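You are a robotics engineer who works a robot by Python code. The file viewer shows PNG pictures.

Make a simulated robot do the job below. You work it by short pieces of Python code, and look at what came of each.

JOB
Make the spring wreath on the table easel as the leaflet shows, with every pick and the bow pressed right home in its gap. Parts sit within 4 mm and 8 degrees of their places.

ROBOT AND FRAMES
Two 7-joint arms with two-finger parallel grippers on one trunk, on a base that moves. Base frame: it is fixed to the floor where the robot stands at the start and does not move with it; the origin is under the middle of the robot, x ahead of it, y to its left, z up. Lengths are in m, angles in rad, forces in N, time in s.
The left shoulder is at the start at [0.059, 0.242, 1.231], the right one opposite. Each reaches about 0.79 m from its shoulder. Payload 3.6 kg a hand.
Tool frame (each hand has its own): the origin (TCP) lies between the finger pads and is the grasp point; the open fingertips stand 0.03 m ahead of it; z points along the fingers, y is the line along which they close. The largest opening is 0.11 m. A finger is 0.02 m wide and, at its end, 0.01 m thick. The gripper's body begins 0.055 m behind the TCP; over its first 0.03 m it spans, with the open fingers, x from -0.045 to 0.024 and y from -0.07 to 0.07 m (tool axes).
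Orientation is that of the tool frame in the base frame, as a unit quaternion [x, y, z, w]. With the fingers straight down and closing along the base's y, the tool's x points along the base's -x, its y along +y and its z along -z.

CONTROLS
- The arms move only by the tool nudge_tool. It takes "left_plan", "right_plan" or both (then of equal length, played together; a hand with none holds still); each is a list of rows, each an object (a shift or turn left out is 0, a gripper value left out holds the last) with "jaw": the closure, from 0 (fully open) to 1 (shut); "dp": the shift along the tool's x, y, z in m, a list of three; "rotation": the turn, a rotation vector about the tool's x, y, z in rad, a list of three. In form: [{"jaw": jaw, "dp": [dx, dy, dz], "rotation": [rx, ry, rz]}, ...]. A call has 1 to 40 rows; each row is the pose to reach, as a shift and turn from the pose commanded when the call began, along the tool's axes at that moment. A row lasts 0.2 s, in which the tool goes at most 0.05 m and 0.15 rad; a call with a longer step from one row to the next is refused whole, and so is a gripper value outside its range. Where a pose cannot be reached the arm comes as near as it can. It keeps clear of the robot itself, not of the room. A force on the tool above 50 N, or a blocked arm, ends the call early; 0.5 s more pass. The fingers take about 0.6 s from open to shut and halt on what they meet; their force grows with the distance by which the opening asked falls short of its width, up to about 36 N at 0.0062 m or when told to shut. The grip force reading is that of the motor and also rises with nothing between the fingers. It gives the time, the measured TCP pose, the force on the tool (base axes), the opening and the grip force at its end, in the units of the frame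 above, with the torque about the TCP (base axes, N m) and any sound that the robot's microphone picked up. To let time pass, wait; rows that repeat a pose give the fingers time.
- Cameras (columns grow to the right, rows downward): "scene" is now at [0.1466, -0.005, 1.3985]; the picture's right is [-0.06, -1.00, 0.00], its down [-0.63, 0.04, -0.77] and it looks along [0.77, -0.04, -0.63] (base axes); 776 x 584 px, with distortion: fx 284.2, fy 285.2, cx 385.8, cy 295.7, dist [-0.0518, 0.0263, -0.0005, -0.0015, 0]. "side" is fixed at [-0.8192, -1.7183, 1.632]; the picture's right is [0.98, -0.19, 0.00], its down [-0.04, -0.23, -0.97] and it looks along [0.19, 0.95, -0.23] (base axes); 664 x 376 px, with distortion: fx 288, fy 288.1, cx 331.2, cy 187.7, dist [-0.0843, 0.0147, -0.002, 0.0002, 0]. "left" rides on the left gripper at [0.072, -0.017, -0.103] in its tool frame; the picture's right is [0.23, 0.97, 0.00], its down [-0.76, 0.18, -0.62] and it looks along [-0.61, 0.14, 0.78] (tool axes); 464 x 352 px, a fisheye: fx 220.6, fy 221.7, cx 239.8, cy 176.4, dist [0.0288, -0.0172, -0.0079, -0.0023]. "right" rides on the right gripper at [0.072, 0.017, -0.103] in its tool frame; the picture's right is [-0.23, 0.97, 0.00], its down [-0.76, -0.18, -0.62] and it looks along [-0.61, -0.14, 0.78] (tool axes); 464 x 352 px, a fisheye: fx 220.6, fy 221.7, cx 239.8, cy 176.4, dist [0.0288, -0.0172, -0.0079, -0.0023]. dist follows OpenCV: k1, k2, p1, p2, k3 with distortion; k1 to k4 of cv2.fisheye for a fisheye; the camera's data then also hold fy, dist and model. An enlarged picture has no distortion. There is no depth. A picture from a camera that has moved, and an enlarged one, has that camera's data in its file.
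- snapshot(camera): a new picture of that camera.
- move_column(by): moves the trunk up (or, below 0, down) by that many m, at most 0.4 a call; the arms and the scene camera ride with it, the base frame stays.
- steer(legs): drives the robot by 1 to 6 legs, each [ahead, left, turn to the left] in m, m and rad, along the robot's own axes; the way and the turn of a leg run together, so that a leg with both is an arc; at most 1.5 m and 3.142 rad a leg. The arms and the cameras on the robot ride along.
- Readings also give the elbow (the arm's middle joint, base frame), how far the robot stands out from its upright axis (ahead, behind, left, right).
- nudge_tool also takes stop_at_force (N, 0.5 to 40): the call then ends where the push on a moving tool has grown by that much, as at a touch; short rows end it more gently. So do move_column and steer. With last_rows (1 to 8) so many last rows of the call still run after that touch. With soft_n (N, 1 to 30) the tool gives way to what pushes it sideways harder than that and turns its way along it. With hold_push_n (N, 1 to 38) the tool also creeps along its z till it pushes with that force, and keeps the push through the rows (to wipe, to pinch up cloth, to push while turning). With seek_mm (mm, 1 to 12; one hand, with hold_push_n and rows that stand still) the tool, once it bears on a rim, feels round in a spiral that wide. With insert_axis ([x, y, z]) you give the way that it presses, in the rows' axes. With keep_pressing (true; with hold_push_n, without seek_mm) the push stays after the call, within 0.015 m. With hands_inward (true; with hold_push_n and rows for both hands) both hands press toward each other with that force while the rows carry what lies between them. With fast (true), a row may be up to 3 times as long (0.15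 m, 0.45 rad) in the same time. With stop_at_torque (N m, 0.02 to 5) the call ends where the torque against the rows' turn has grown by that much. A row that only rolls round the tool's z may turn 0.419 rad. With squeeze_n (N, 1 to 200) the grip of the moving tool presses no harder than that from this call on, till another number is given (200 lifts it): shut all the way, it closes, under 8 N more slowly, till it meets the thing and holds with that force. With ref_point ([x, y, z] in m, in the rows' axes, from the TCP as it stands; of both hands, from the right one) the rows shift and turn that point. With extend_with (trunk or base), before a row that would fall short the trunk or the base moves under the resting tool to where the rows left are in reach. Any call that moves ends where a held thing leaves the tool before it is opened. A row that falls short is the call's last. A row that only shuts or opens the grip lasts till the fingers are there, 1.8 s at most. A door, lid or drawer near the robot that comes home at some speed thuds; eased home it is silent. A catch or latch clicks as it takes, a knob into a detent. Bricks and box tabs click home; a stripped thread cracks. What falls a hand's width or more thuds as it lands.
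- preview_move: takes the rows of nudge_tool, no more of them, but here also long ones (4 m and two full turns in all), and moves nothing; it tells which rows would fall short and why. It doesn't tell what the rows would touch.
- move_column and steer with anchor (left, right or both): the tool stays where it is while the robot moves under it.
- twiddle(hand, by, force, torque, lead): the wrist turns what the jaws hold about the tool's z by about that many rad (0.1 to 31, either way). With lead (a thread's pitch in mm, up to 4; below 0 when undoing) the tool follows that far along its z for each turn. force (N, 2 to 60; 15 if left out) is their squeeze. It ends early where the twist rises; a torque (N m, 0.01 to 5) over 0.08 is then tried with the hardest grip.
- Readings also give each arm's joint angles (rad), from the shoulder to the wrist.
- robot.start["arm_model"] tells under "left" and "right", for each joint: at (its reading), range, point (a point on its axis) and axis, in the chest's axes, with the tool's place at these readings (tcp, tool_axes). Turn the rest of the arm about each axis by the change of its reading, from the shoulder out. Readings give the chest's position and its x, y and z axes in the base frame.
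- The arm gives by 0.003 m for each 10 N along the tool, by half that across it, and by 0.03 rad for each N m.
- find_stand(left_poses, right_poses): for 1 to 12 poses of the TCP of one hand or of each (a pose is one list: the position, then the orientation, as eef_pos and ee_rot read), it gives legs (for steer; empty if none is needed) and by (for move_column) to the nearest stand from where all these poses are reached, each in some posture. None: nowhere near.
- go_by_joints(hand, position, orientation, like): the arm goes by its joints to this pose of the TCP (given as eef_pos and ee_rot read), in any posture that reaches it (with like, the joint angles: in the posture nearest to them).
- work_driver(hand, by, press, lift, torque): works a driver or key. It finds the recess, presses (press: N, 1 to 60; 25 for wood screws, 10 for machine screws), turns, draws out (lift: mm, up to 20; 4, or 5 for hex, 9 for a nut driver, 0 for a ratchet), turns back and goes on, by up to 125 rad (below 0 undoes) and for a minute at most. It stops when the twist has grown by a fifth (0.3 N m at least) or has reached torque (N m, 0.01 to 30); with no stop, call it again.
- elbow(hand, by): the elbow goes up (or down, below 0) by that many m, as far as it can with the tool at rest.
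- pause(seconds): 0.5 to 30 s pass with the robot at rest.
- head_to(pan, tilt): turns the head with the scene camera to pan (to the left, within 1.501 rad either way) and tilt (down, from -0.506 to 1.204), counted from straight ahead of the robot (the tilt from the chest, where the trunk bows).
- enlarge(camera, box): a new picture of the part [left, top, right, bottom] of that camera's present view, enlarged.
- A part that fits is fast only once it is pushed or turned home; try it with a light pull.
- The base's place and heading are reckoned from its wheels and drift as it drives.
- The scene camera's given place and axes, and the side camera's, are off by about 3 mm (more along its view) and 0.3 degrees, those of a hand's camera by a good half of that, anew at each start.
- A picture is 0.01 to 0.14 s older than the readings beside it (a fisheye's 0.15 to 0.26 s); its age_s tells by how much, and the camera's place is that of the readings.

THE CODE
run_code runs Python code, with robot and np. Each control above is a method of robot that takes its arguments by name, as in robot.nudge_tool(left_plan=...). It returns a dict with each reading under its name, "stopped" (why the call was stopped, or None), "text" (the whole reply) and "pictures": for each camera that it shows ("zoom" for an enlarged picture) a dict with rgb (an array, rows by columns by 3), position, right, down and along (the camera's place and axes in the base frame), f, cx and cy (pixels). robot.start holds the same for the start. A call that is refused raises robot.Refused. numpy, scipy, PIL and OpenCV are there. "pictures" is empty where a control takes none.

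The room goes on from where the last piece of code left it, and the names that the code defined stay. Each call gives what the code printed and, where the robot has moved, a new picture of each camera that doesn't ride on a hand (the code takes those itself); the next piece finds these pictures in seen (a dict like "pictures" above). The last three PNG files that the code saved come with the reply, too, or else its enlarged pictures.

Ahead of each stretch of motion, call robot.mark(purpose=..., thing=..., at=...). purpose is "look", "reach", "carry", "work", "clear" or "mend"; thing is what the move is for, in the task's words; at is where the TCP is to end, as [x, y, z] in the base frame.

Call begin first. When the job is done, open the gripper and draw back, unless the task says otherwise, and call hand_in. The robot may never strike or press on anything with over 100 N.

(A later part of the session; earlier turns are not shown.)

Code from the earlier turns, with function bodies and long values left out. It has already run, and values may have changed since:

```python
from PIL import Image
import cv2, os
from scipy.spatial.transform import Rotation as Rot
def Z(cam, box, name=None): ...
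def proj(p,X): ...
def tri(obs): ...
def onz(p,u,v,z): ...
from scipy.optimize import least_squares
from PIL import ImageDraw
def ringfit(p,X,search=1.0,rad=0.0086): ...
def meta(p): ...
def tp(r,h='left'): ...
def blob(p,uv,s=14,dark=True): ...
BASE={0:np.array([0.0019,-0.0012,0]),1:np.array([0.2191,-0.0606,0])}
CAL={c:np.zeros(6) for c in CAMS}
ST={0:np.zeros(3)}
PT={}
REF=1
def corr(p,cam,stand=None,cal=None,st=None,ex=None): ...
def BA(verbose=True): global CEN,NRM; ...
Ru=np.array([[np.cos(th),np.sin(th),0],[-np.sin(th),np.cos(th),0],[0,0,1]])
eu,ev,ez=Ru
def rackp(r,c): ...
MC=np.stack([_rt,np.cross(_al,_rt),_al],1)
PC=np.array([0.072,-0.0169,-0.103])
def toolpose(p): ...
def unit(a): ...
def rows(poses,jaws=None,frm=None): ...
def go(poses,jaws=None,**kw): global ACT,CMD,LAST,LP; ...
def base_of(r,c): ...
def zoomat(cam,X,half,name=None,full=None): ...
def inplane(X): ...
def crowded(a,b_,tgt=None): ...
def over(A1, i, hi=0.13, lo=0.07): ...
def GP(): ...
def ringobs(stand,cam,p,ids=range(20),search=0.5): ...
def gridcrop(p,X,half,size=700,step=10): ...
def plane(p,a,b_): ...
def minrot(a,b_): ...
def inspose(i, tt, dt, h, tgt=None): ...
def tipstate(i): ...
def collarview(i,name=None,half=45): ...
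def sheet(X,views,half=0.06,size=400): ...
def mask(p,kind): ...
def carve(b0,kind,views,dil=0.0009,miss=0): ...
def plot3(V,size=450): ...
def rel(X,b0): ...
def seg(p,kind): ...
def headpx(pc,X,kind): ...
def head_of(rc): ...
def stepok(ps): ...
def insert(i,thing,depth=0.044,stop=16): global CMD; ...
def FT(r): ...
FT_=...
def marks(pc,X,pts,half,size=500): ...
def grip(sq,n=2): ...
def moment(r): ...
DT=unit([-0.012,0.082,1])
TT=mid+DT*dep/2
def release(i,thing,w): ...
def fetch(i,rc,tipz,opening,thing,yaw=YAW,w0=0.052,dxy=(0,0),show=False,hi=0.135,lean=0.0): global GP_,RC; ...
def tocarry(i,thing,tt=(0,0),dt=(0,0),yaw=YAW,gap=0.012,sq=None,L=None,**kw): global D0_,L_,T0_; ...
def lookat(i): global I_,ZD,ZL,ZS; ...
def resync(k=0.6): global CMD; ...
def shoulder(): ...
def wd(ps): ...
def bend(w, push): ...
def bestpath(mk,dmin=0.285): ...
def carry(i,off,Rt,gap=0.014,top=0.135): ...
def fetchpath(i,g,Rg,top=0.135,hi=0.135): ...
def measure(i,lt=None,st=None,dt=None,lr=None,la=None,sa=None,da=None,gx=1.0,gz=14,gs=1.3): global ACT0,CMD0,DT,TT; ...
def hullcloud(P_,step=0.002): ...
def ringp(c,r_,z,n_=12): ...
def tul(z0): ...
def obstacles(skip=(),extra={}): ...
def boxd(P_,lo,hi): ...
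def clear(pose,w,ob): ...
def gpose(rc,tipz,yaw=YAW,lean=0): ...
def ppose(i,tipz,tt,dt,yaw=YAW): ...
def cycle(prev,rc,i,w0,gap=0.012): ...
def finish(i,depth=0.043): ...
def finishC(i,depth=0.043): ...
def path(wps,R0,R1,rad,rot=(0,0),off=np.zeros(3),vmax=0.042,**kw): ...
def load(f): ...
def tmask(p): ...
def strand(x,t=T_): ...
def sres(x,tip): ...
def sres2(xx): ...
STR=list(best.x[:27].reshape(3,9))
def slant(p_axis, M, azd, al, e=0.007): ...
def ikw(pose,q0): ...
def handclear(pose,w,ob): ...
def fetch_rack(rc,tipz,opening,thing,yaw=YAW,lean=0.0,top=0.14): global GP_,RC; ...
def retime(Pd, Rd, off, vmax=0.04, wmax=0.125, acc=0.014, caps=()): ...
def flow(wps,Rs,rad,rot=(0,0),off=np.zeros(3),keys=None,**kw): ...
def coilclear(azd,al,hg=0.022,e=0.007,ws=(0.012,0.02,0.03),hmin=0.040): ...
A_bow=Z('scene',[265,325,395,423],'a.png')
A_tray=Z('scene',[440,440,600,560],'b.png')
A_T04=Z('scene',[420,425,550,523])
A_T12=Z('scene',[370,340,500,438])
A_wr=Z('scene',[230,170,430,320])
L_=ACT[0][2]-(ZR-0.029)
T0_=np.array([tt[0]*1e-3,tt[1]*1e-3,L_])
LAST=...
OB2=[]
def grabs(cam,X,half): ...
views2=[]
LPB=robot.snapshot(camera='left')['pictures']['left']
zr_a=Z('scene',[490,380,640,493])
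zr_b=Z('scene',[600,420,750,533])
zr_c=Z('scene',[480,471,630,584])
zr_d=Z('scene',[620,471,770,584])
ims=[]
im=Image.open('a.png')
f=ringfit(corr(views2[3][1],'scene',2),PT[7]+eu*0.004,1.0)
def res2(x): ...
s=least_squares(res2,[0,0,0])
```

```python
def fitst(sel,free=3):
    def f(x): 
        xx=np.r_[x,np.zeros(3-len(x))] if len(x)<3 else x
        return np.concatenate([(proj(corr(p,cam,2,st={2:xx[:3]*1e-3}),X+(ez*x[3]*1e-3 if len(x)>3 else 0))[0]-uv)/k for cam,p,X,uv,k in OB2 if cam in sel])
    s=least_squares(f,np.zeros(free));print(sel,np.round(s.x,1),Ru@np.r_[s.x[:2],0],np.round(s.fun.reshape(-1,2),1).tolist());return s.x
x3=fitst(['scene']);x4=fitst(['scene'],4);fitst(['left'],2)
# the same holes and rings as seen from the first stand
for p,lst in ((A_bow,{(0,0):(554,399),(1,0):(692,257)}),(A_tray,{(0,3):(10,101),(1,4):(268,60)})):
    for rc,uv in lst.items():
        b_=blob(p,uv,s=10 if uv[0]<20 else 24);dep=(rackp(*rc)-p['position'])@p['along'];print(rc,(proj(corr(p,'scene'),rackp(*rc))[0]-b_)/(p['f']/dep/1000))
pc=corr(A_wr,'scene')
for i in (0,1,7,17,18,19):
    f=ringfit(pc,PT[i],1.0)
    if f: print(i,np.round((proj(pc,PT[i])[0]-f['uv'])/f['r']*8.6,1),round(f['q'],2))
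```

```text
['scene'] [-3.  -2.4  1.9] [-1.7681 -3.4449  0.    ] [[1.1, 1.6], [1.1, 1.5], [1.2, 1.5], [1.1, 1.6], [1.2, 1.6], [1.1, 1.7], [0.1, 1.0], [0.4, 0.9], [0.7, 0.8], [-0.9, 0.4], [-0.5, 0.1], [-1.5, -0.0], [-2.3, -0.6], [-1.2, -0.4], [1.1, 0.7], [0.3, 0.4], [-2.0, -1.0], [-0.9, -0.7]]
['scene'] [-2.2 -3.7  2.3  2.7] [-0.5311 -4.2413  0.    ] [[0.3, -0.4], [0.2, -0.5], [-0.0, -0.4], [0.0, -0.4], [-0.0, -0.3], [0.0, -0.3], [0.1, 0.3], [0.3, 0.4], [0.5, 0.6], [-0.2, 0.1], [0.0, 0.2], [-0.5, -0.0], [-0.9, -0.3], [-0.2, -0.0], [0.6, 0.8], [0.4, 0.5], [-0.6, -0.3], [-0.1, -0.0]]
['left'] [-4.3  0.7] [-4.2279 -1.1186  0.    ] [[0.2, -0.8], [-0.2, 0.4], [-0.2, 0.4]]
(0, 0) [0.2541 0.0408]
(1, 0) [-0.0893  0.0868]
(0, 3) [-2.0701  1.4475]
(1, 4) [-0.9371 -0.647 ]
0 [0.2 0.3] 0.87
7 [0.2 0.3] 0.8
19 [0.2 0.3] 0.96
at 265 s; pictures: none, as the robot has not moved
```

```python
ST[2]=np.r_[x4[:3]*1e-3];DZ={0:0,1:0,2:-x4[3]*1e-3};CUR=2
def corr(p,cam,stand=None,cal=None,st=None,ex=None):
    cal=CAL if cal is None else cal;st=ST if st is None else st;stand=CUR if stand is None else stand
    e=cal[cam] if ex is None else cal[cam]+ex
    M=np.stack([p['right'],p['down'],p['along']],1);U_,_,V_=np.linalg.svd(M);M=U_@V_
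    pos=p['position']+M@e[:3];M=M@Rot.from_rotvec(e[3:]).as_matrix()
    if stand!=REF and cam!='side':
        s=st[stand];Rz=Rot.from_rotvec([0,0,s[2]]).as_matrix();b=BASE[stand]
        pos=Rz@(pos-b)+b+[s[0],s[1],DZ[stand] if cam=='scene' else DZH];M=Rz@M
    q_=dict(p);q_.update(position=pos,right=M[:,0],down=M[:,1],along=M[:,2]);return q_
DZH=0.0
def toA(pose):
    s=ST[CUR];Rz=Rot.from_rotvec([0,0,s[2]]).as_matrix();b=BASE[CUR];return Rz@(pose[0]-b)+b+[s[0],s[1],DZH],Rz@pose[1]
HD='left';Sm=np.diag([1,-1,1.]);MCs={'left':MC,'right':Sm@MC@np.diag([-1,1,1.])};PCs={'left':PC,'right':Sm@PC}
def toolpose2(p,h):
    M=np.stack([p['right'],p['down'],p['along']],1);U_,_,V_=np.linalg.svd(M);R_=U_@V_@MCs[h].T
    return p['position']-R_@PCs[h],R_
def now():
    p=robot.snapshot(camera=HD)['pictures'][HD];return toA(toolpose2(p,HD)),p
for h in ('left','right'):
    a=toolpose2(robot.snapshot(camera=h)['pictures'][h],h);b_=tp(LAST,h);print(h,(a[0]-b_[0])*1000,Rot.from_matrix(a[1]@b_[1].T).as_rotvec()*1000)
ACT,LP=now();CMD=ACT
X=ACT[0]+ACT[1]@T0_;I_=1
ZL=corr(zoomat('left',X,38,full=LP),'left');ZS=corr(zoomat('scene',X+NRM*0.05,(65,49)),'scene');ZD=corr(zoomat('side',X+NRM*0.05,(35,20)),'side')
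a,_=gridcrop(ZL,X+NRM*0.008,80,size=600);b_,_=gridcrop(ZS,X+NRM*0.03,120,size=600);c_,_=gridcrop(ZD,X+NRM*0.022,60,size=600)
Image.fromarray(np.hstack([np.array(a),np.array(b_),np.array(c_)])).save('a.png')
print('expected tip',proj(ZL,X),proj(ZS,X),proj(ZD,X))
ims=[]
for cam,zz_ in (('scene',ZS),('side',ZD)):
    im=Image.fromarray(zz_['rgb']);k=2 if cam=='side' else 1;im=im.resize((im.width*k,im.height*k),Image.BICUBIC);dr=ImageDraw.Draw(im);w=LAST['left_gripper_width']
    for sy in(-1,1):
        c4=[(-.01,w/2,.03),(.01,w/2,.03),(.01,w/2+.01,.03),(-.01,w/2+.01,.03),(-.01,w/2,.03)]
        a=(proj(zz_,np.array([ACT[0]+ACT[1]@(np.array(c)*[1,sy,1]) for c in c4]))+.5)*k;dr.line([tuple(q_) for q_ in a],fill='red')
    im.save('b.png' if cam=='scene' else 'c.png')
```

```text
left [2.1214 1.0052 2.1328] [-2.278  -1.9168  0.3278]
right [-1.2181  0.2953 -0.2299] [1.5252 2.7577 1.022 ]
expected tip [[230.4976 250.7579]] [[395.3245 423.4378]] [[351.8198 239.5856]]
at 265 s; pictures: a.png, b.png, c.png
```

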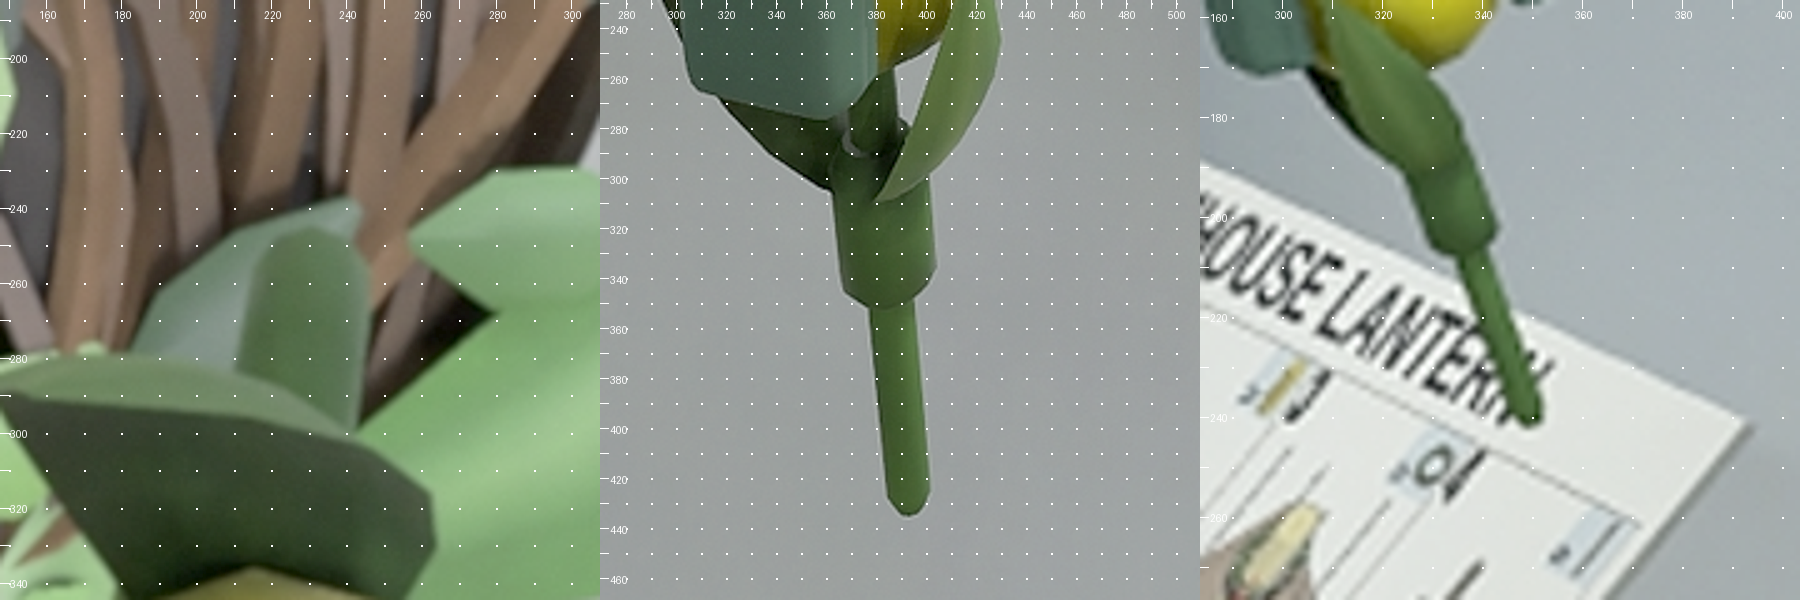

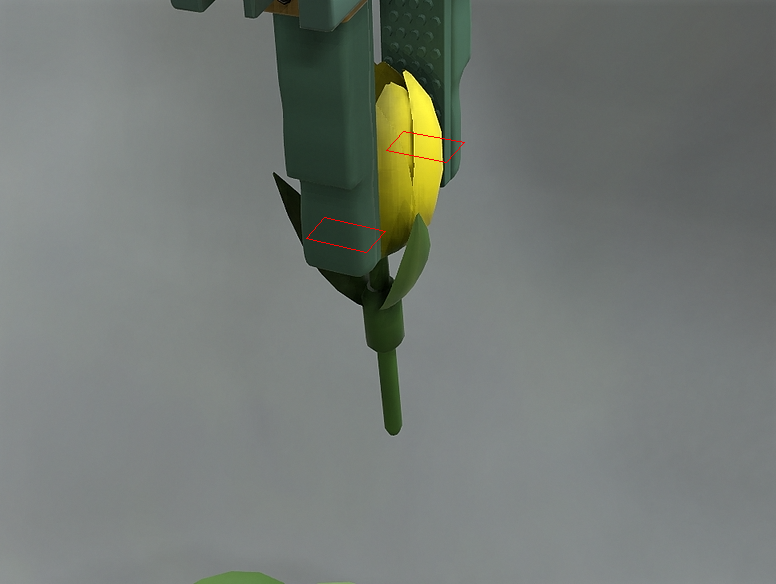

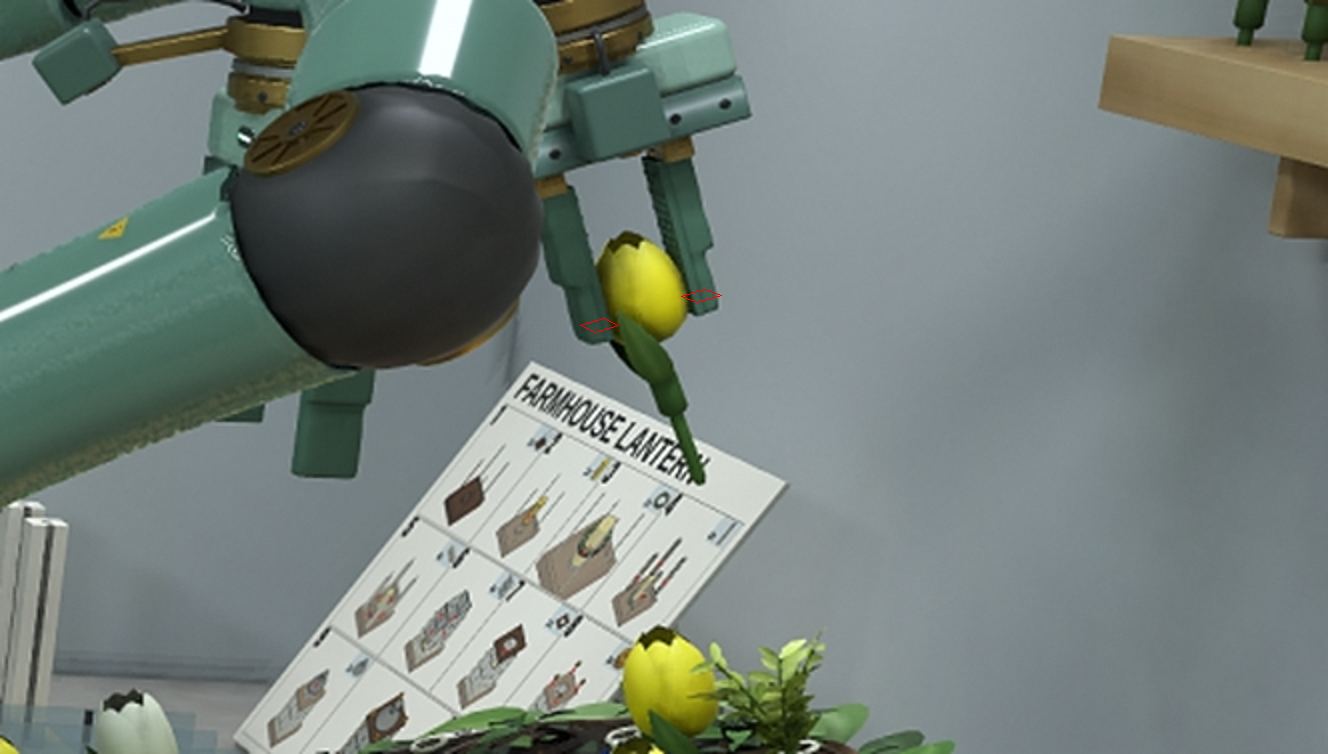

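```python
def drawtips(zz_,pose,w,zs=((0.03,'red'),(0.035,'cyan')),k=1):
    im=Image.fromarray(zz_['rgb']);im=im.resize((im.width*k,im.height*k),Image.BICUBIC).point(lambda x:int(255*(x/255)**0.7));dr=ImageDraw.Draw(im)
    for z_,col in zs:
        for sy in(-1,1):
            c4=[(-.01,w/2,z_),(.01,w/2,z_),(.01,w/2+.01,z_),(-.01,w/2+.01,z_),(-.01,w/2,z_)]
            a=(proj(zz_,np.array([pose[0]+pose[1]@(np.array(c)*[1,sy,1]) for c in c4]))+.5)*k;dr.line([tuple(q_) for q_ in a],fill=col)
    return im
zl=corr(zoomat('left',ACT[0]+ACT[1][:,2]*0.03,60,full=LP),'left');drawtips(zl,ACT,0.0333,k=2).save('a.png')
print(FT,FT_ if np.size(FT_)<20 else '')
fs=sorted(os.listdir('pics'));print(len(fs),fs[-150:][::2])
```

```text
<function FT at 0x7feb0c25f2e0> [[-0.0049  0.0232  0.0939]
 [ 0.0288  0.019   0.0829]
 [ 0.0327 -0.0019  0.0912]
 [ 0.0229 -0.0234  0.0909]
 [ 0.0111 -0.0343  0.0842]
 [-0.0298 -0.0042  0.0823]]
1248 ['625_scene.json', '626_left.json', '627_zoom.json', '629_scene.json', '629_side.json', '632_left.json', '633_zoom.json', '635_left.json', '636_zoom.json', '637_scene.json', '637_side.json', '640_left.json', '641_zoom.json', '642_scene.json', '643_zoom.json', '644_side.json', '645_zoom.json', '646_scene.json', '646_side.json', '648_left.json', '650_left.json', '651_scene.json', '652_zoom.json', '653_scene.json', '653_side.json', '654_scene.json', '655_zoom.json', '656_scene.json', '657_zoom.json', '658_scene.json', '659_zoom.json', '660_scene.json', '661_zoom.json', '662_scene.json', '663_zoom.json', '664_zoom.json', '665_zoom.json', '666_zoom.json', '667_zoom.json', '668_zoom.json', '669_zoom.json', '672_left.json', '674_left.json', '675_zoom.json', '676_scene.json', '676_side.json', '679_left.json', '681_scene.json', '681_side.json', '682_scene.json', '683_zoom.json',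 '684_scene.json', '685_zoom.json', '686_scene.json', '687_zoom.json', '688_scene.json', '689_zoom.json', '690_left.json', '691_zoom.json', '692_zoom.json', '693_zoom.json', '694_zoom.json', '695_zoom.json', '696_zoom.json', '697_zoom.json', '698_zoom.json', '699_left.json', '700_right.json', '701_left.json', '702_zoom.json', '703_scene.json', '704_zoom.json', '705_side.json', '706_zoom.json', '707_zoom.json']
at 265 s; pictures: a.png
```

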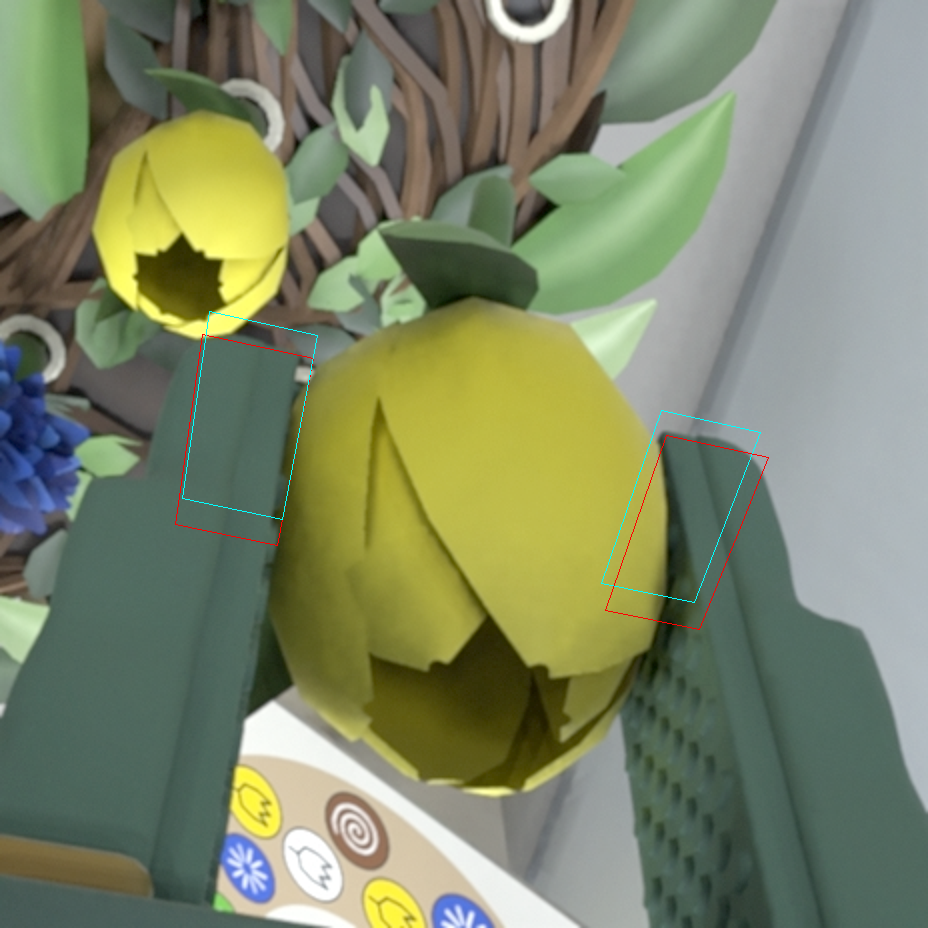

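```python
pl=load('640_left');po=toolpose(pl)
drawtips(corr(load('643_zoom'),'scene',1),po,0.0332).save('a.png')
drawtips(corr(load('645_zoom'),'side',1),po,0.0332,k=2).save('b.png')
zr_=corr(zoomat('side',toA(tp(LAST,'right'))[0],(35,20)),'side');pr=toA(toolpose2(robot.snapshot(camera='right')['pictures']['right'],'right'));drawtips(zr_,pr,0.11,k=2).save('c.png')
print(pl.get('age_s'),LP.get('age_s'))
```

```text
0.244 0.238
at 265 s; pictures: a.png, b.png, c.png
```

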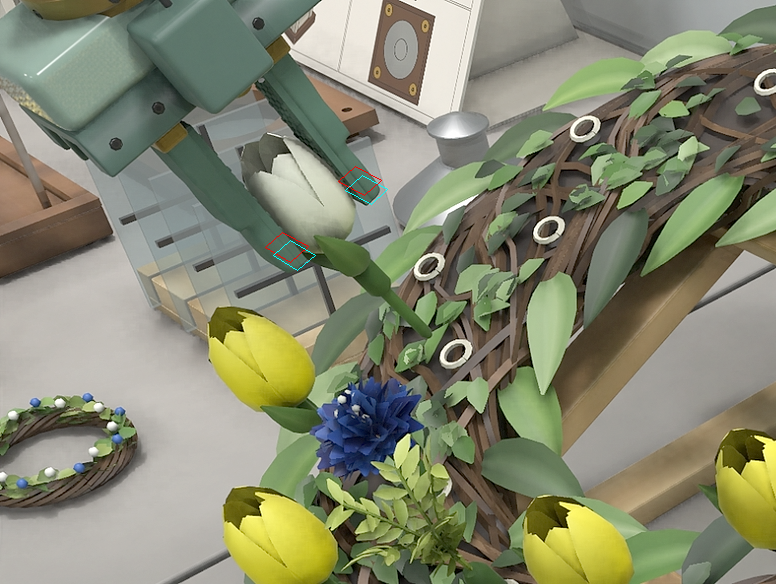

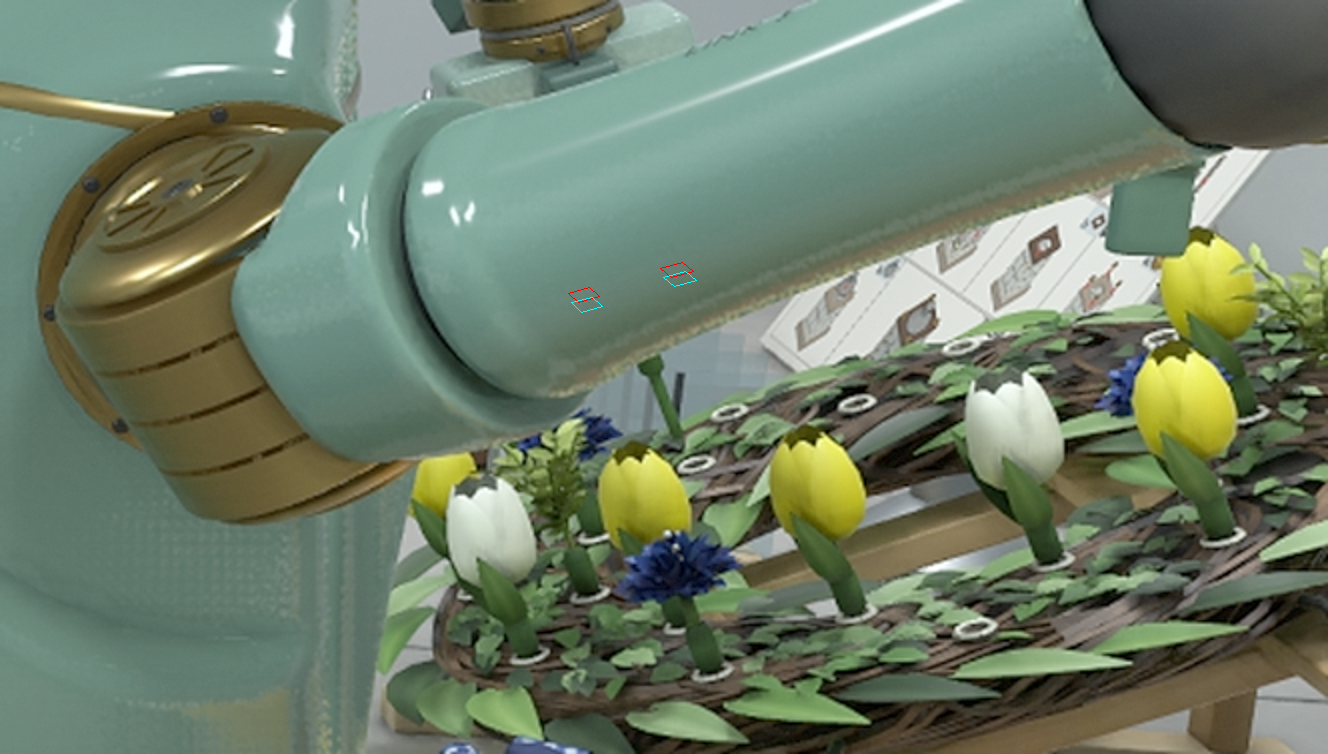

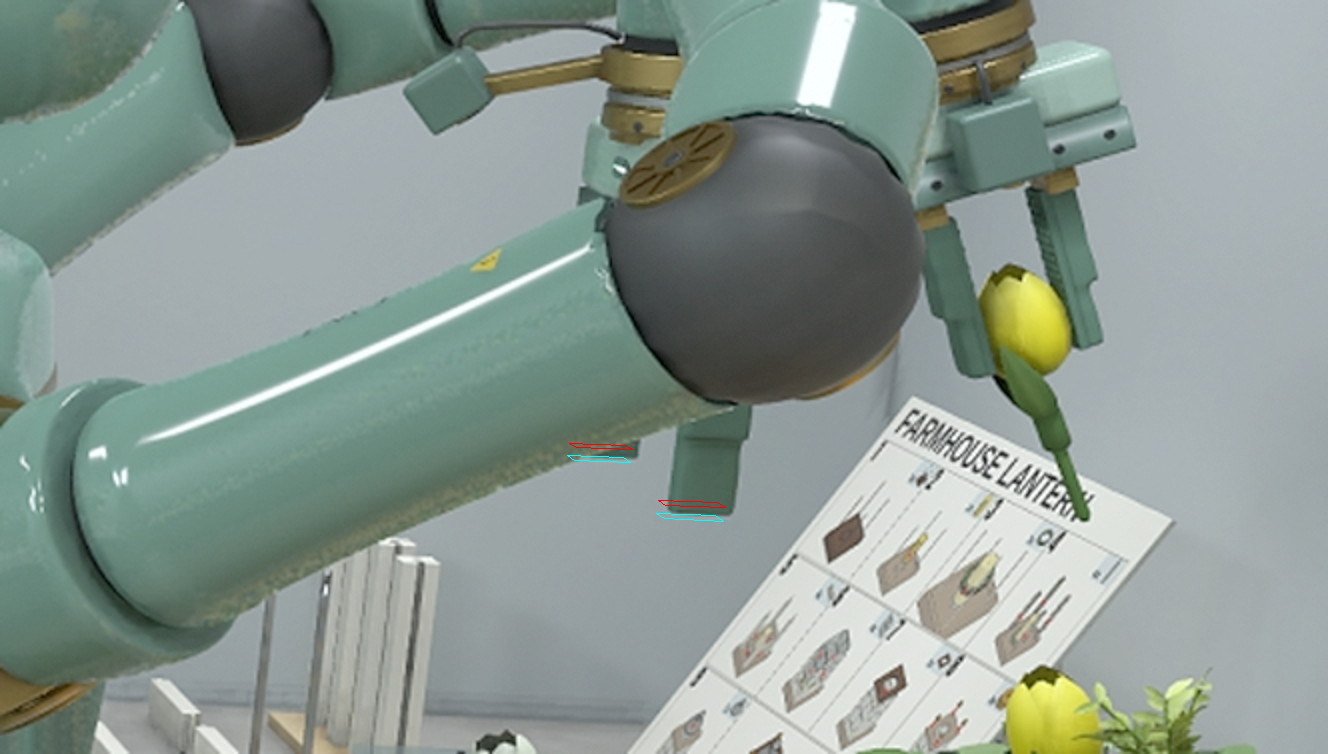

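```python
C0=np.array([0.8,0.1,1.0])
def TBof(x): 
    Rm=Rot.from_rotvec(x[3:6]*1e-3).as_matrix();return Rm,C0+x[:3]*1e-3-Rm@C0
_corr_old=corr
def corr(p,cam,stand=None,tb=None):
    stand=CUR if stand is None else stand
    if stand!=2 or cam=='side': return _corr_old(p,cam,stand if stand!=2 else 1)
    q_=_corr_old(p,cam,1);Rm,t=TB if tb is None else tb
    q_.update(position=Rm@q_['position']+t,right=Rm@q_['right'],down=Rm@q_['down'],along=Rm@q_['along']);return q_
def toA(pose): return TB[0]@pose[0]+TB[1],TB[0]@pose[1]
def fit6(sel,wl=0.4):
    def f(x): return np.concatenate([(proj(corr(p,cam,2,tb=TBof(x)),X)[0]-uv)/k*(1 if cam=='scene' else wl) for cam,p,X,uv,k in OB2 if cam in sel]+[x[3:5]/8])
    s=least_squares(f,np.zeros(6));print(sel,'t',np.round(Ru@s.x[:3],1),'rot',np.round(Ru@s.x[3:],1),np.round(s.fun.reshape(-1,2),1).tolist());return s.x
xs=fit6(['scene']);xb=fit6(['scene','left'])
TB=TBof(xs);ACT,LP=now();CMD=ACT
ZL=corr(load('702_zoom'),'left');ZS=corr(load('704_zoom'),'scene');ZD=corr(load('706_zoom'),'side')
measure(1,lt=(230.5,254.5),st=(392.6,433),dt=(349.6,241.3),la=[(226.5,285)],sa=[(386.5,360),(384,325)],da=[(337.5,208.5),(334,198)])
X,e_=tri([(ZS,392.6,433),(ZD,349.6,241.3)]);print('scene+side tip in tool',ACT[1].T@(X-ACT[0])*1000,e_)
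```

```text
['scene'] t [-0.8 -4.2 -2.8] rot [ 3.8 -0.1  4.5] [[0.1, -0.1], [0.0, -0.1], [0.0, -0.1], [0.1, 0.0], [-0.0, -0.0], [0.1, 0.1], [-0.0, 0.0], [-0.0, 0.1], [-0.0, 0.1], [-0.0, -0.0], [0.0, -0.0], [-0.0, -0.1], [0.0, -0.1], [-0.0, -0.0], [-0.0, 0.2], [-0.0, 0.1], [0.0, -0.1], [-0.0, 0.0], [0.4, -0.2]]
['scene', 'left'] t [-0.8 -4.  -2.7] rot [3.3 0.7 4.5] [[0.2, -0.1], [0.2, -0.2], [0.1, -0.1], [0.2, -0.0], [0.1, -0.1], [0.2, 0.1], [-0.3, -1.0], [-0.3, -0.9], [-0.3, -0.9], [0.1, 0.1], [0.1, 0.1], [0.1, 0.2], [0.0, 0.0], [0.0, 0.0], [-0.0, -0.0], [-0.0, -0.1], [-0.0, -0.0], [0.0, 0.2], [0.0, 0.1], [-0.1, -0.0], [-0.1, 0.0], [0.4, -0.1]]
tip [  1.1   3.5 114.8] lean [-0.003  0.07 ] L 115.0 res [-0.1  0.3 -0.  -1.5 -1.4  0.5  1.2 -1.   0.2 -0.1  1.2  0.6  0.4  0.2]
tip to ring [   2.4   -1.2 -134.3]
scene+side tip in tool [  0.7652   2.4264 114.0312] [0.2, 0.2]
at 265 s; pictures: none, as the robot has not moved
```

```python
def shoulder():
    c=np.array(LAST['chest position'])+np.array(LAST['chest axes']).T@np.array([0.0194,0.2418 if HD=='left' else -0.2418,0]);return TB[0]@c+TB[1]
T0_=TT.copy();D0_=DT.copy()
pa=inspose(1,TT,DT,0.012);t0=CMD[0]+CMD[1]@TT
ps=flow([t0,pa[0]+pa[1]@TT],[CMD[1],pa[1]],[],rot=(0,0.05),off=TT,caps=[(-0.03,0,0.018)]);ps+=[ps[-1]]
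ob=obstacles();print(len(ps),stepok(ps),wd(ps),clear(inspose(1,TT,DT,-0.034),0.047,ob),clear(inspose(1,TT,DT,-0.034),0.033,ob))
pv=robot.preview_move(left_plan=rows(ps))['text'];print(pv)
if pv.startswith('every'):
    robot.mark(purpose='carry',thing='yellow tulip',at=[float(x) for x in PT[1]+NRM*(L_-0.034)])
    r=go(ps);lookat(1);resync(0.6)
```

```text
8 (np.float64(0.0311), 0.005) (np.float64(0.513), np.float64(0.525)) {2: 13.5} {}
every row is in reach
t 266.4 rows 8 stopped None err [ 0.1  0.8 -0.6] [-1.9  0.7 -4. ] F [-0.1, -0.9, -0.4] w 0.0333 20.4 q [2.007, 0.679, -1.794, 1.222, 2.126, -1.611, -0.546] ["left joints allow a turn about the tool's z of: [2.618, -3.84]"]
expected tip [[233.4705 251.3615]] [[391.9549 352.1747]] [[337.4421 216.8589]] ring [[237.2186 234.5175]] [[394.3855 370.8845]] [[341.7475 227.8934]]
at 266 s; pictures: scene, side, a.png
```

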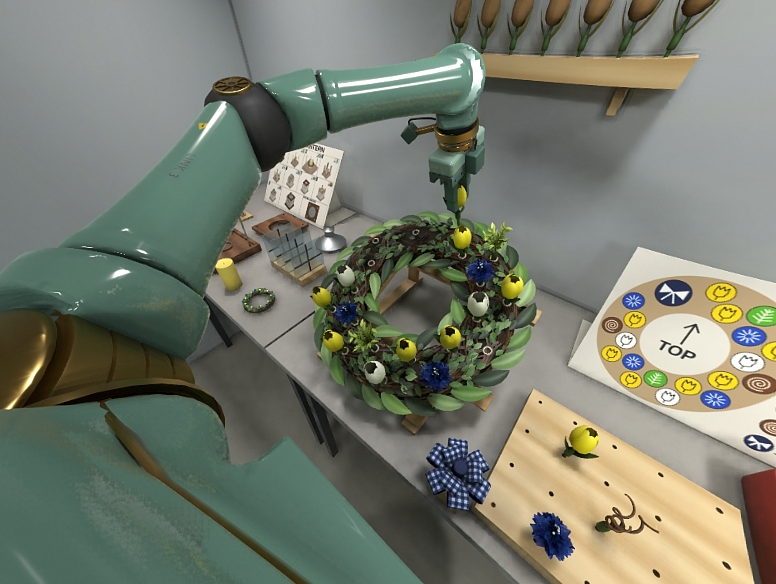

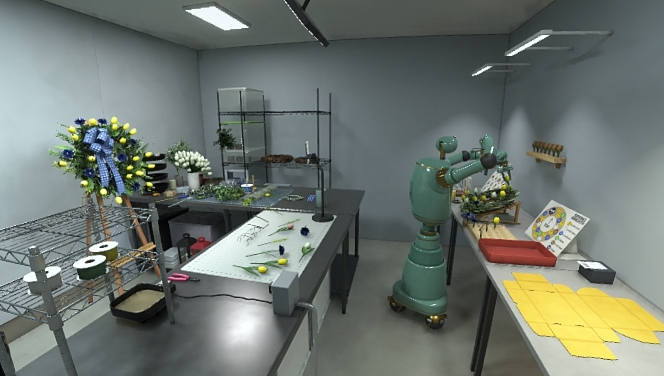

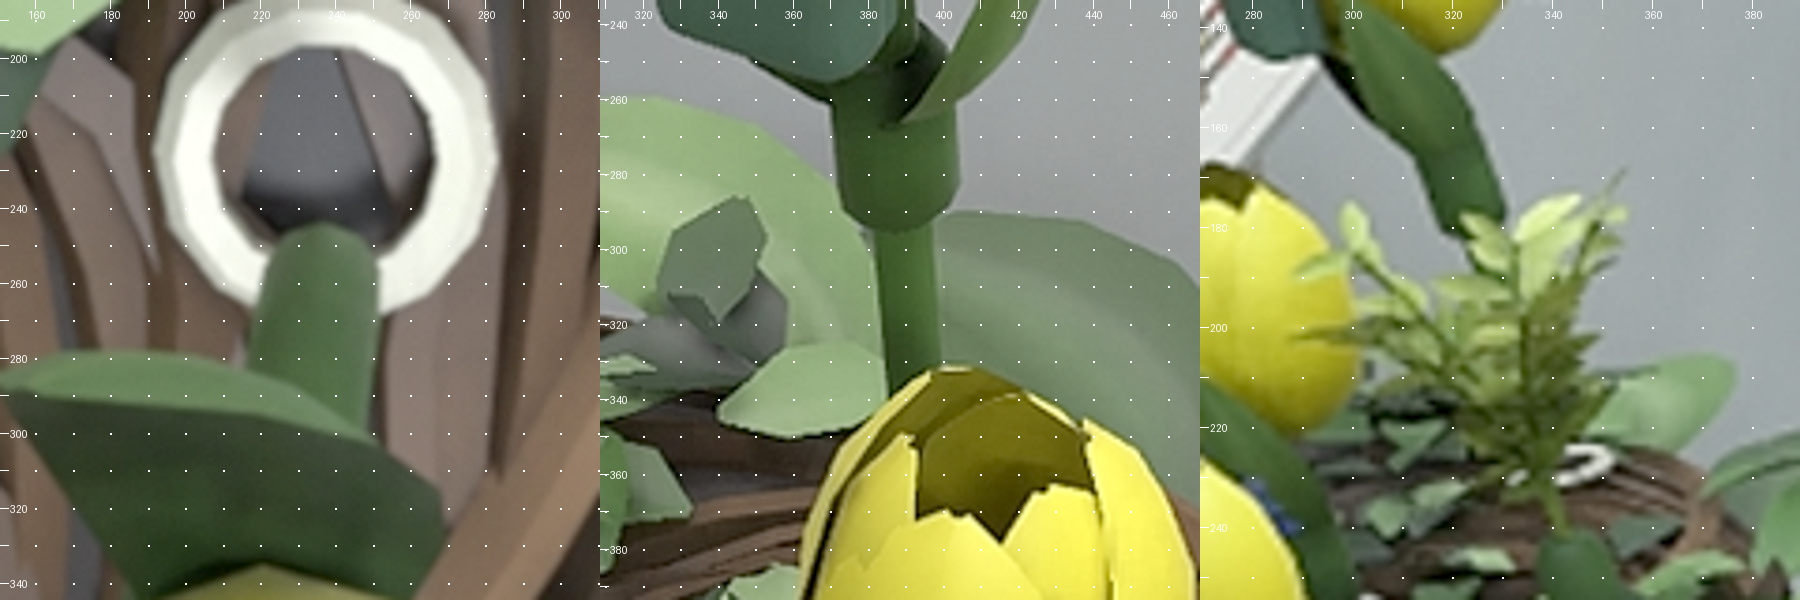

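```python
measure(1,lt=(236.2,252.7),lr=(237.3,225.9),la=[(232.4,285.9)],sa=[(389.6,297.6),(391.5,329.6),(386.9,268.3)])
ts=tipstate(1)
if np.hypot(ts[0],ts[1])<5 and abs(DT[1]-0.07)<0.03: print(finish(1))
```

```text
ring shift px [ 0.0814 -8.6175]
tip [  0.7   3.9 111.5] lean [-0.013  0.068] L 115.0 res [-1.4  0.8 -0.  -0.3 -0.7  0.5 -0.   0.5  0.5]
tip to ring [  0.1   0.4 -14.7]
t 269.1 rows 12 stopped None err [-5.6 -2.2  8.4] [ 1.8 -1.6  3.5] F [-6.8, 5.9, 18.3] w 0.0332 19.7 q [1.899, 0.623, -1.799, 1.134, 2.032, -1.504, -0.599] ["left joints allow a turn about the tool's z of: [2.443, -3.84]", 'heard: snap']
state [-1.8 -1.4 32.8] push 20.2
(array([  3. ,  -1.7, -20.1]), array([-0.  , -0.07,  0.01]))
t 270.1 rows 2 stopped None err [-0.2  0.1 -1.9] [ 4.5 -0.   2.2] F [0.5, -1.3, 0.3] w 0.0471 0.1 q [1.902, 0.632, -1.801, 1.154, 2.028, -1.506, -0.586] ["left joints allow a turn about the tool's z of: [2.443, -3.84]"]
True
at 270 s; pictures: scene, side, col.png
```

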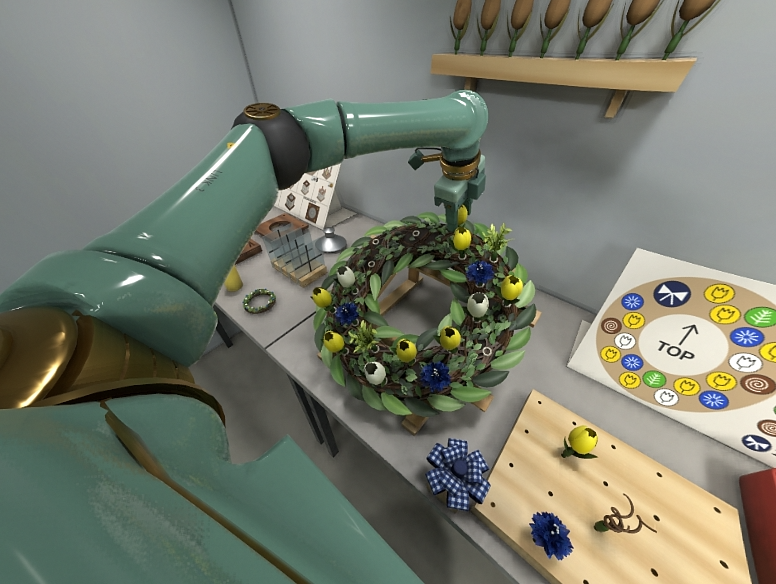

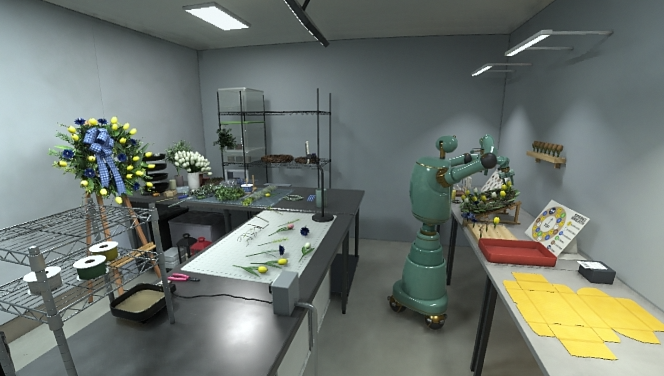

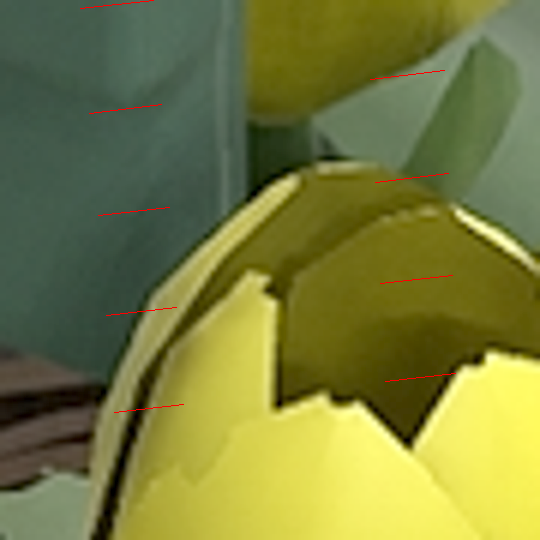

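```python
B_bow=Z('scene',[395,425,525,523]);B_T12=Z('scene',[560,465,690,563]);B_left=Z('scene',[200,200,360,320])
robot.mark(purpose='look',thing='curly twig',at=[float(x) for x in base_of(0,4)+ez*0.04])
r=robot.head_to(pan=0.15,tilt=0.78);LAST=r;print(r['text'])
OB3=[]
S_=robot.snapshot(camera='scene')['pictures']['scene']
for i in (0,19,17,7):
    p=zoomat('scene',PT[i],(65,49),full=S_);pc=corr(p,'scene')
    for j in (0,7,17,18,19):
        f=ringfit(pc,PT[j],1.0)
        if f and f['q']>0.78: OB3.append(('scene',meta(p),PT[j],f['uv'],f['r']/8.6));print(j,np.round((f['uv']-proj(pc,PT[j])[0])/f['r']*8.6,1))
for rc in ((3,0),(1,0),(3,2),(3,4),(1,4),(0,3),(2,3),(0,0)):
    p=zoomat('scene',rackp(*rc),(65,49),full=S_);pc=corr(p,'scene');uv=proj(pc,rackp(*rc))[0];b_=blob(p,uv,s=24);k=p['f']/((rackp(*rc)-pc['position'])@pc['along'])/1000
    OB3.append(('scene',meta(p),rackp(*rc),b_,k));print(rc,np.round((b_-uv)/k,1))
C_T04=zoomat('scene',base_of(0,4)+ez*0.05,(65,49),full=S_,name='a.png');C_tray=zoomat('scene',base_of(0,4)-ev*0.08,(100,75),full=S_,name='b.png')
```

```text
t: 271.4
left_eef_pos: [1.0623, 0.2144, 1.131]
left_ee_rot: [0.823, 0.54, 0.101, 0.144]
left_ft_force: [-0.4, -0.2, 0.6]
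left_torque: [-0.02, 0.0, -0.03]
left_gripper_width: 0.0471
left_grip_force: 0.0
left_joint angles: [1.902, 0.632, -1.801, 1.154, 2.028, -1.506, -0.586]
left_elbow: [0.8034, 0.4506, 1.3054]
right_eef_pos: [0.5606, -0.061, 1.3067]
right_ee_rot: [0.212, 0.977, -0.001, -0.001]
right_ft_force: [-1.2, -0.6, 1.1]
right_torque: [-0.01, -0.01, -0.02]
right_gripper_width: 0.11
right_grip_force: 0.0
right_joint angles: [2.292, 0.744, -1.389, 2.051, -1.733, 2.351, -2.56]
right_elbow: [0.4007, -0.281, 1.3975]
trunk travel left (down, up): [-0.36, 0.403]
robot x, y, heading: [0.3465, 0.2139, -0.425]
stands out: [0.692, 0.304, 0.474, 0.498]
chest position: [0.3814, 0.2002, 1.2506]
chest axes: [[0.9061, -0.4117, -0.0969], [0.4137, 0.9104, 0.0], [0.0882, -0.0401, 0.9953]]
head pan, tilt: [0.15, 0.782]
0 [0.5 0.7]
19 [0.3 0.4]
0 [0.5 0.8]
18 [0.4 0.5]
19 [0.3 0.4]
18 [0.3 0.5]
19 [0.3 0.4]
7 [0.9 0.8]
(3, 0) [0.1 1. ]
(1, 0) [0.2 0.7]
(3, 2) [0.1 1.1]
(3, 4) [-0.2  1.2]
(1, 4) [-0.1  0.8]
(0, 3) [0.1 0.6]
(2, 3) [-0.1  1. ]
(0, 0) [0.2 0.5]
at 271 s; pictures: scene, side, a.png, b.png
```

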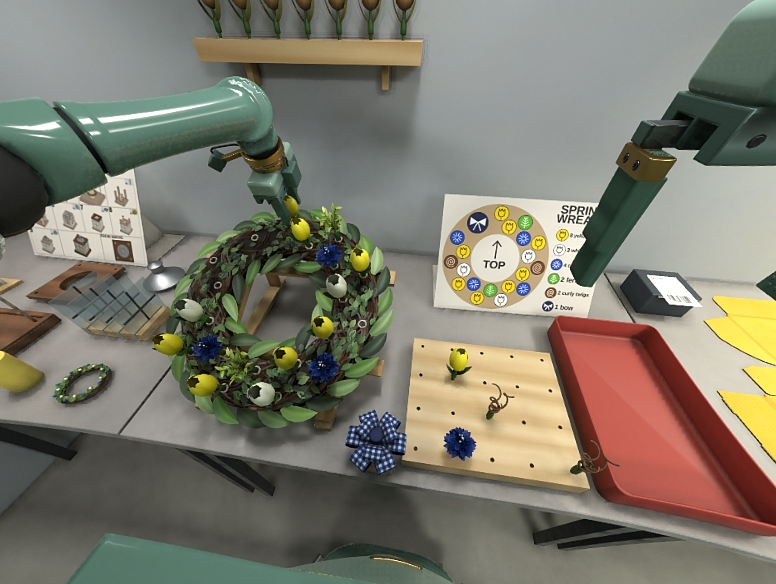

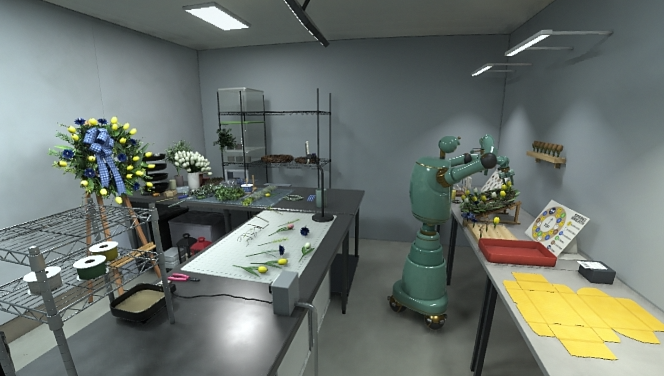

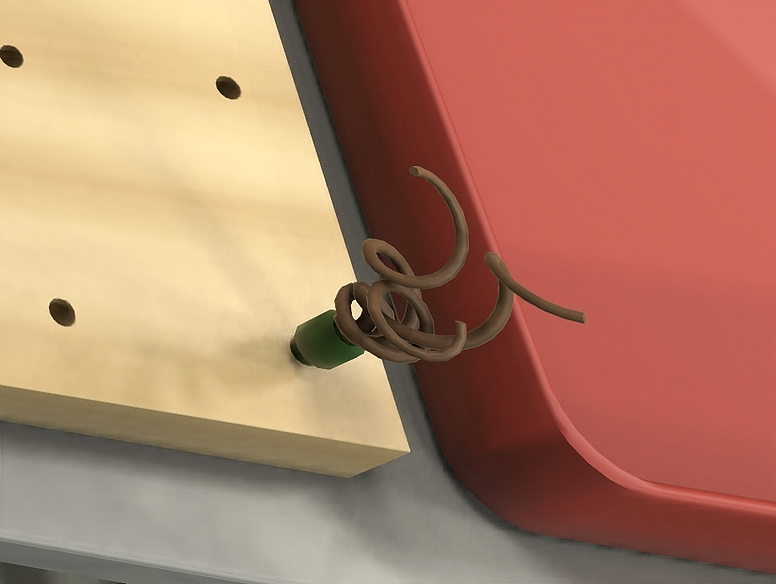

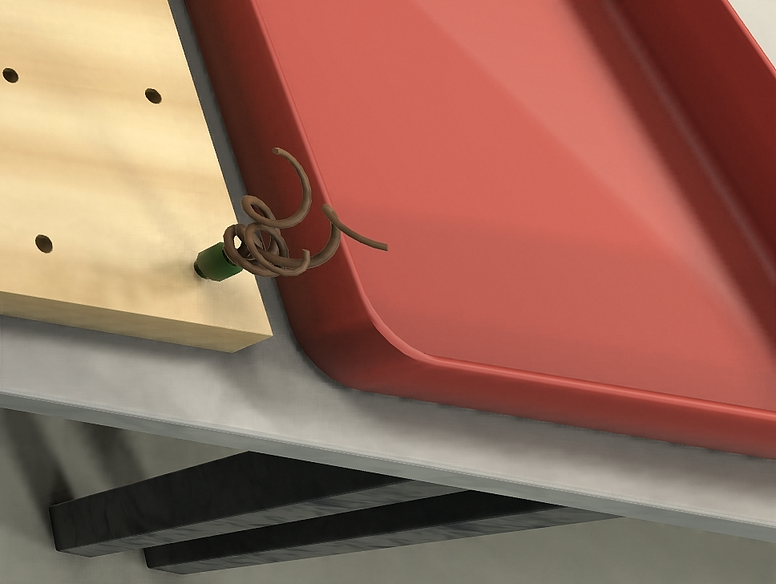

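```python
ca=corr(A_tray,'scene',1);cb=corr(C_tray,'scene')
for z_ in (0.85,0.86,0.87,0.88): print(z_,[np.round(Ru@onz(ca,*uv,z_),3)[:2] for uv in ((483,0),(400,205),(335,375))],[np.round(Ru@onz(cb,*uv,z_),3)[:2] for uv in ((256,10),(300,140),(365,295))])
for nm,a_,b_ in (('tip1',(231,75),(277,150)),('tip2',(258,215),(386,247)),('tip3',(197,176),(305,252))):
    X,e_=tri([(ca,*a_),(cb,*b_)]);print(nm,np.round(Ru@(X-base_of(0,4))*1000,1),e_)
print('model tips',[np.round(strand(x_,np.array([1.0]))[0],1) for x_ in STR])
def cyl(dr,pc,X0,ax,hs,rad,org,k,col='cyan'):
    e1=unit(np.cross(ax,eu));e2=np.cross(ax,e1);th=np.linspace(0,2*np.pi,40)
    for h,r_ in zip(hs,rad):
        a=(proj(pc,X0+ax*h+r_*(np.outer(np.cos(th),e1)+np.outer(np.sin(th),e2)))-org+.5)*k;dr.line([tuple(q_) for q_ in a],fill=col)
ims=[]
for pc,rc in ((corr(A_T04,'scene',1),(0,4)),(corr(C_T04,'scene'),(0,4)),(corr(A_T12,'scene',1),(1,2)),(corr(B_T12,'scene'),(1,2))):
    im,(u0,v0,k)=gridcrop(pc,base_of(*rc)+ez*0.02,60,size=480,step=1000);dr=ImageDraw.Draw(im);cyl(dr,pc,rackp(*rc),ez,(0,0.008,0.03),(0.0035,0.0065,0.0065),np.array([u0,v0]),k);ims.append(np.array(im))
Image.fromarray(np.hstack(ims)).save('a.png')
C_left=zoomat('scene',0.72*eu+1.05*ev+0.9*ez,(100,75),full=S_,name='b.png');Image.fromarray(B_left['rgb']).save('c.png')
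```

```text
0.85 [array([ 0.691, -0.018]), array([ 0.601, -0.018]), array([ 0.539, -0.019])] [array([ 0.668, -0.028]), array([ 0.604, -0.026]), array([ 0.54 , -0.029])]
0.86 [array([ 0.685, -0.016]), array([ 0.597, -0.016]), array([ 0.536, -0.017])] [array([ 0.663, -0.021]), array([ 0.6  , -0.019]), array([ 0.537, -0.022])]
0.87 [array([ 0.679, -0.015]), array([ 0.592, -0.014]), array([ 0.533, -0.015])] [array([ 0.658, -0.014]), array([ 0.595, -0.012]), array([ 0.534, -0.016])]
0.88 [array([ 0.673, -0.013]), array([ 0.588, -0.012]), array([ 0.529, -0.013])] [array([ 0.652, -0.008]), array([ 0.591, -0.006]), array([ 0.531, -0.009])]
tip1 [ 14.5  15.2 102.5] [0.2, 0.2]
tip2 [-18.3  -5.6 111.6] [0.0, 0.0]
tip3 [-15.3  10.7  91.9] [2.2, 2.2]
model tips [array([ 18.5,  16.3, 100.5]), array([ -6.5,  -7.7, 111.5]), array([-15.2,   1.1,  85.7])]
at 271 s; pictures: a.png, b.png, c.png
```

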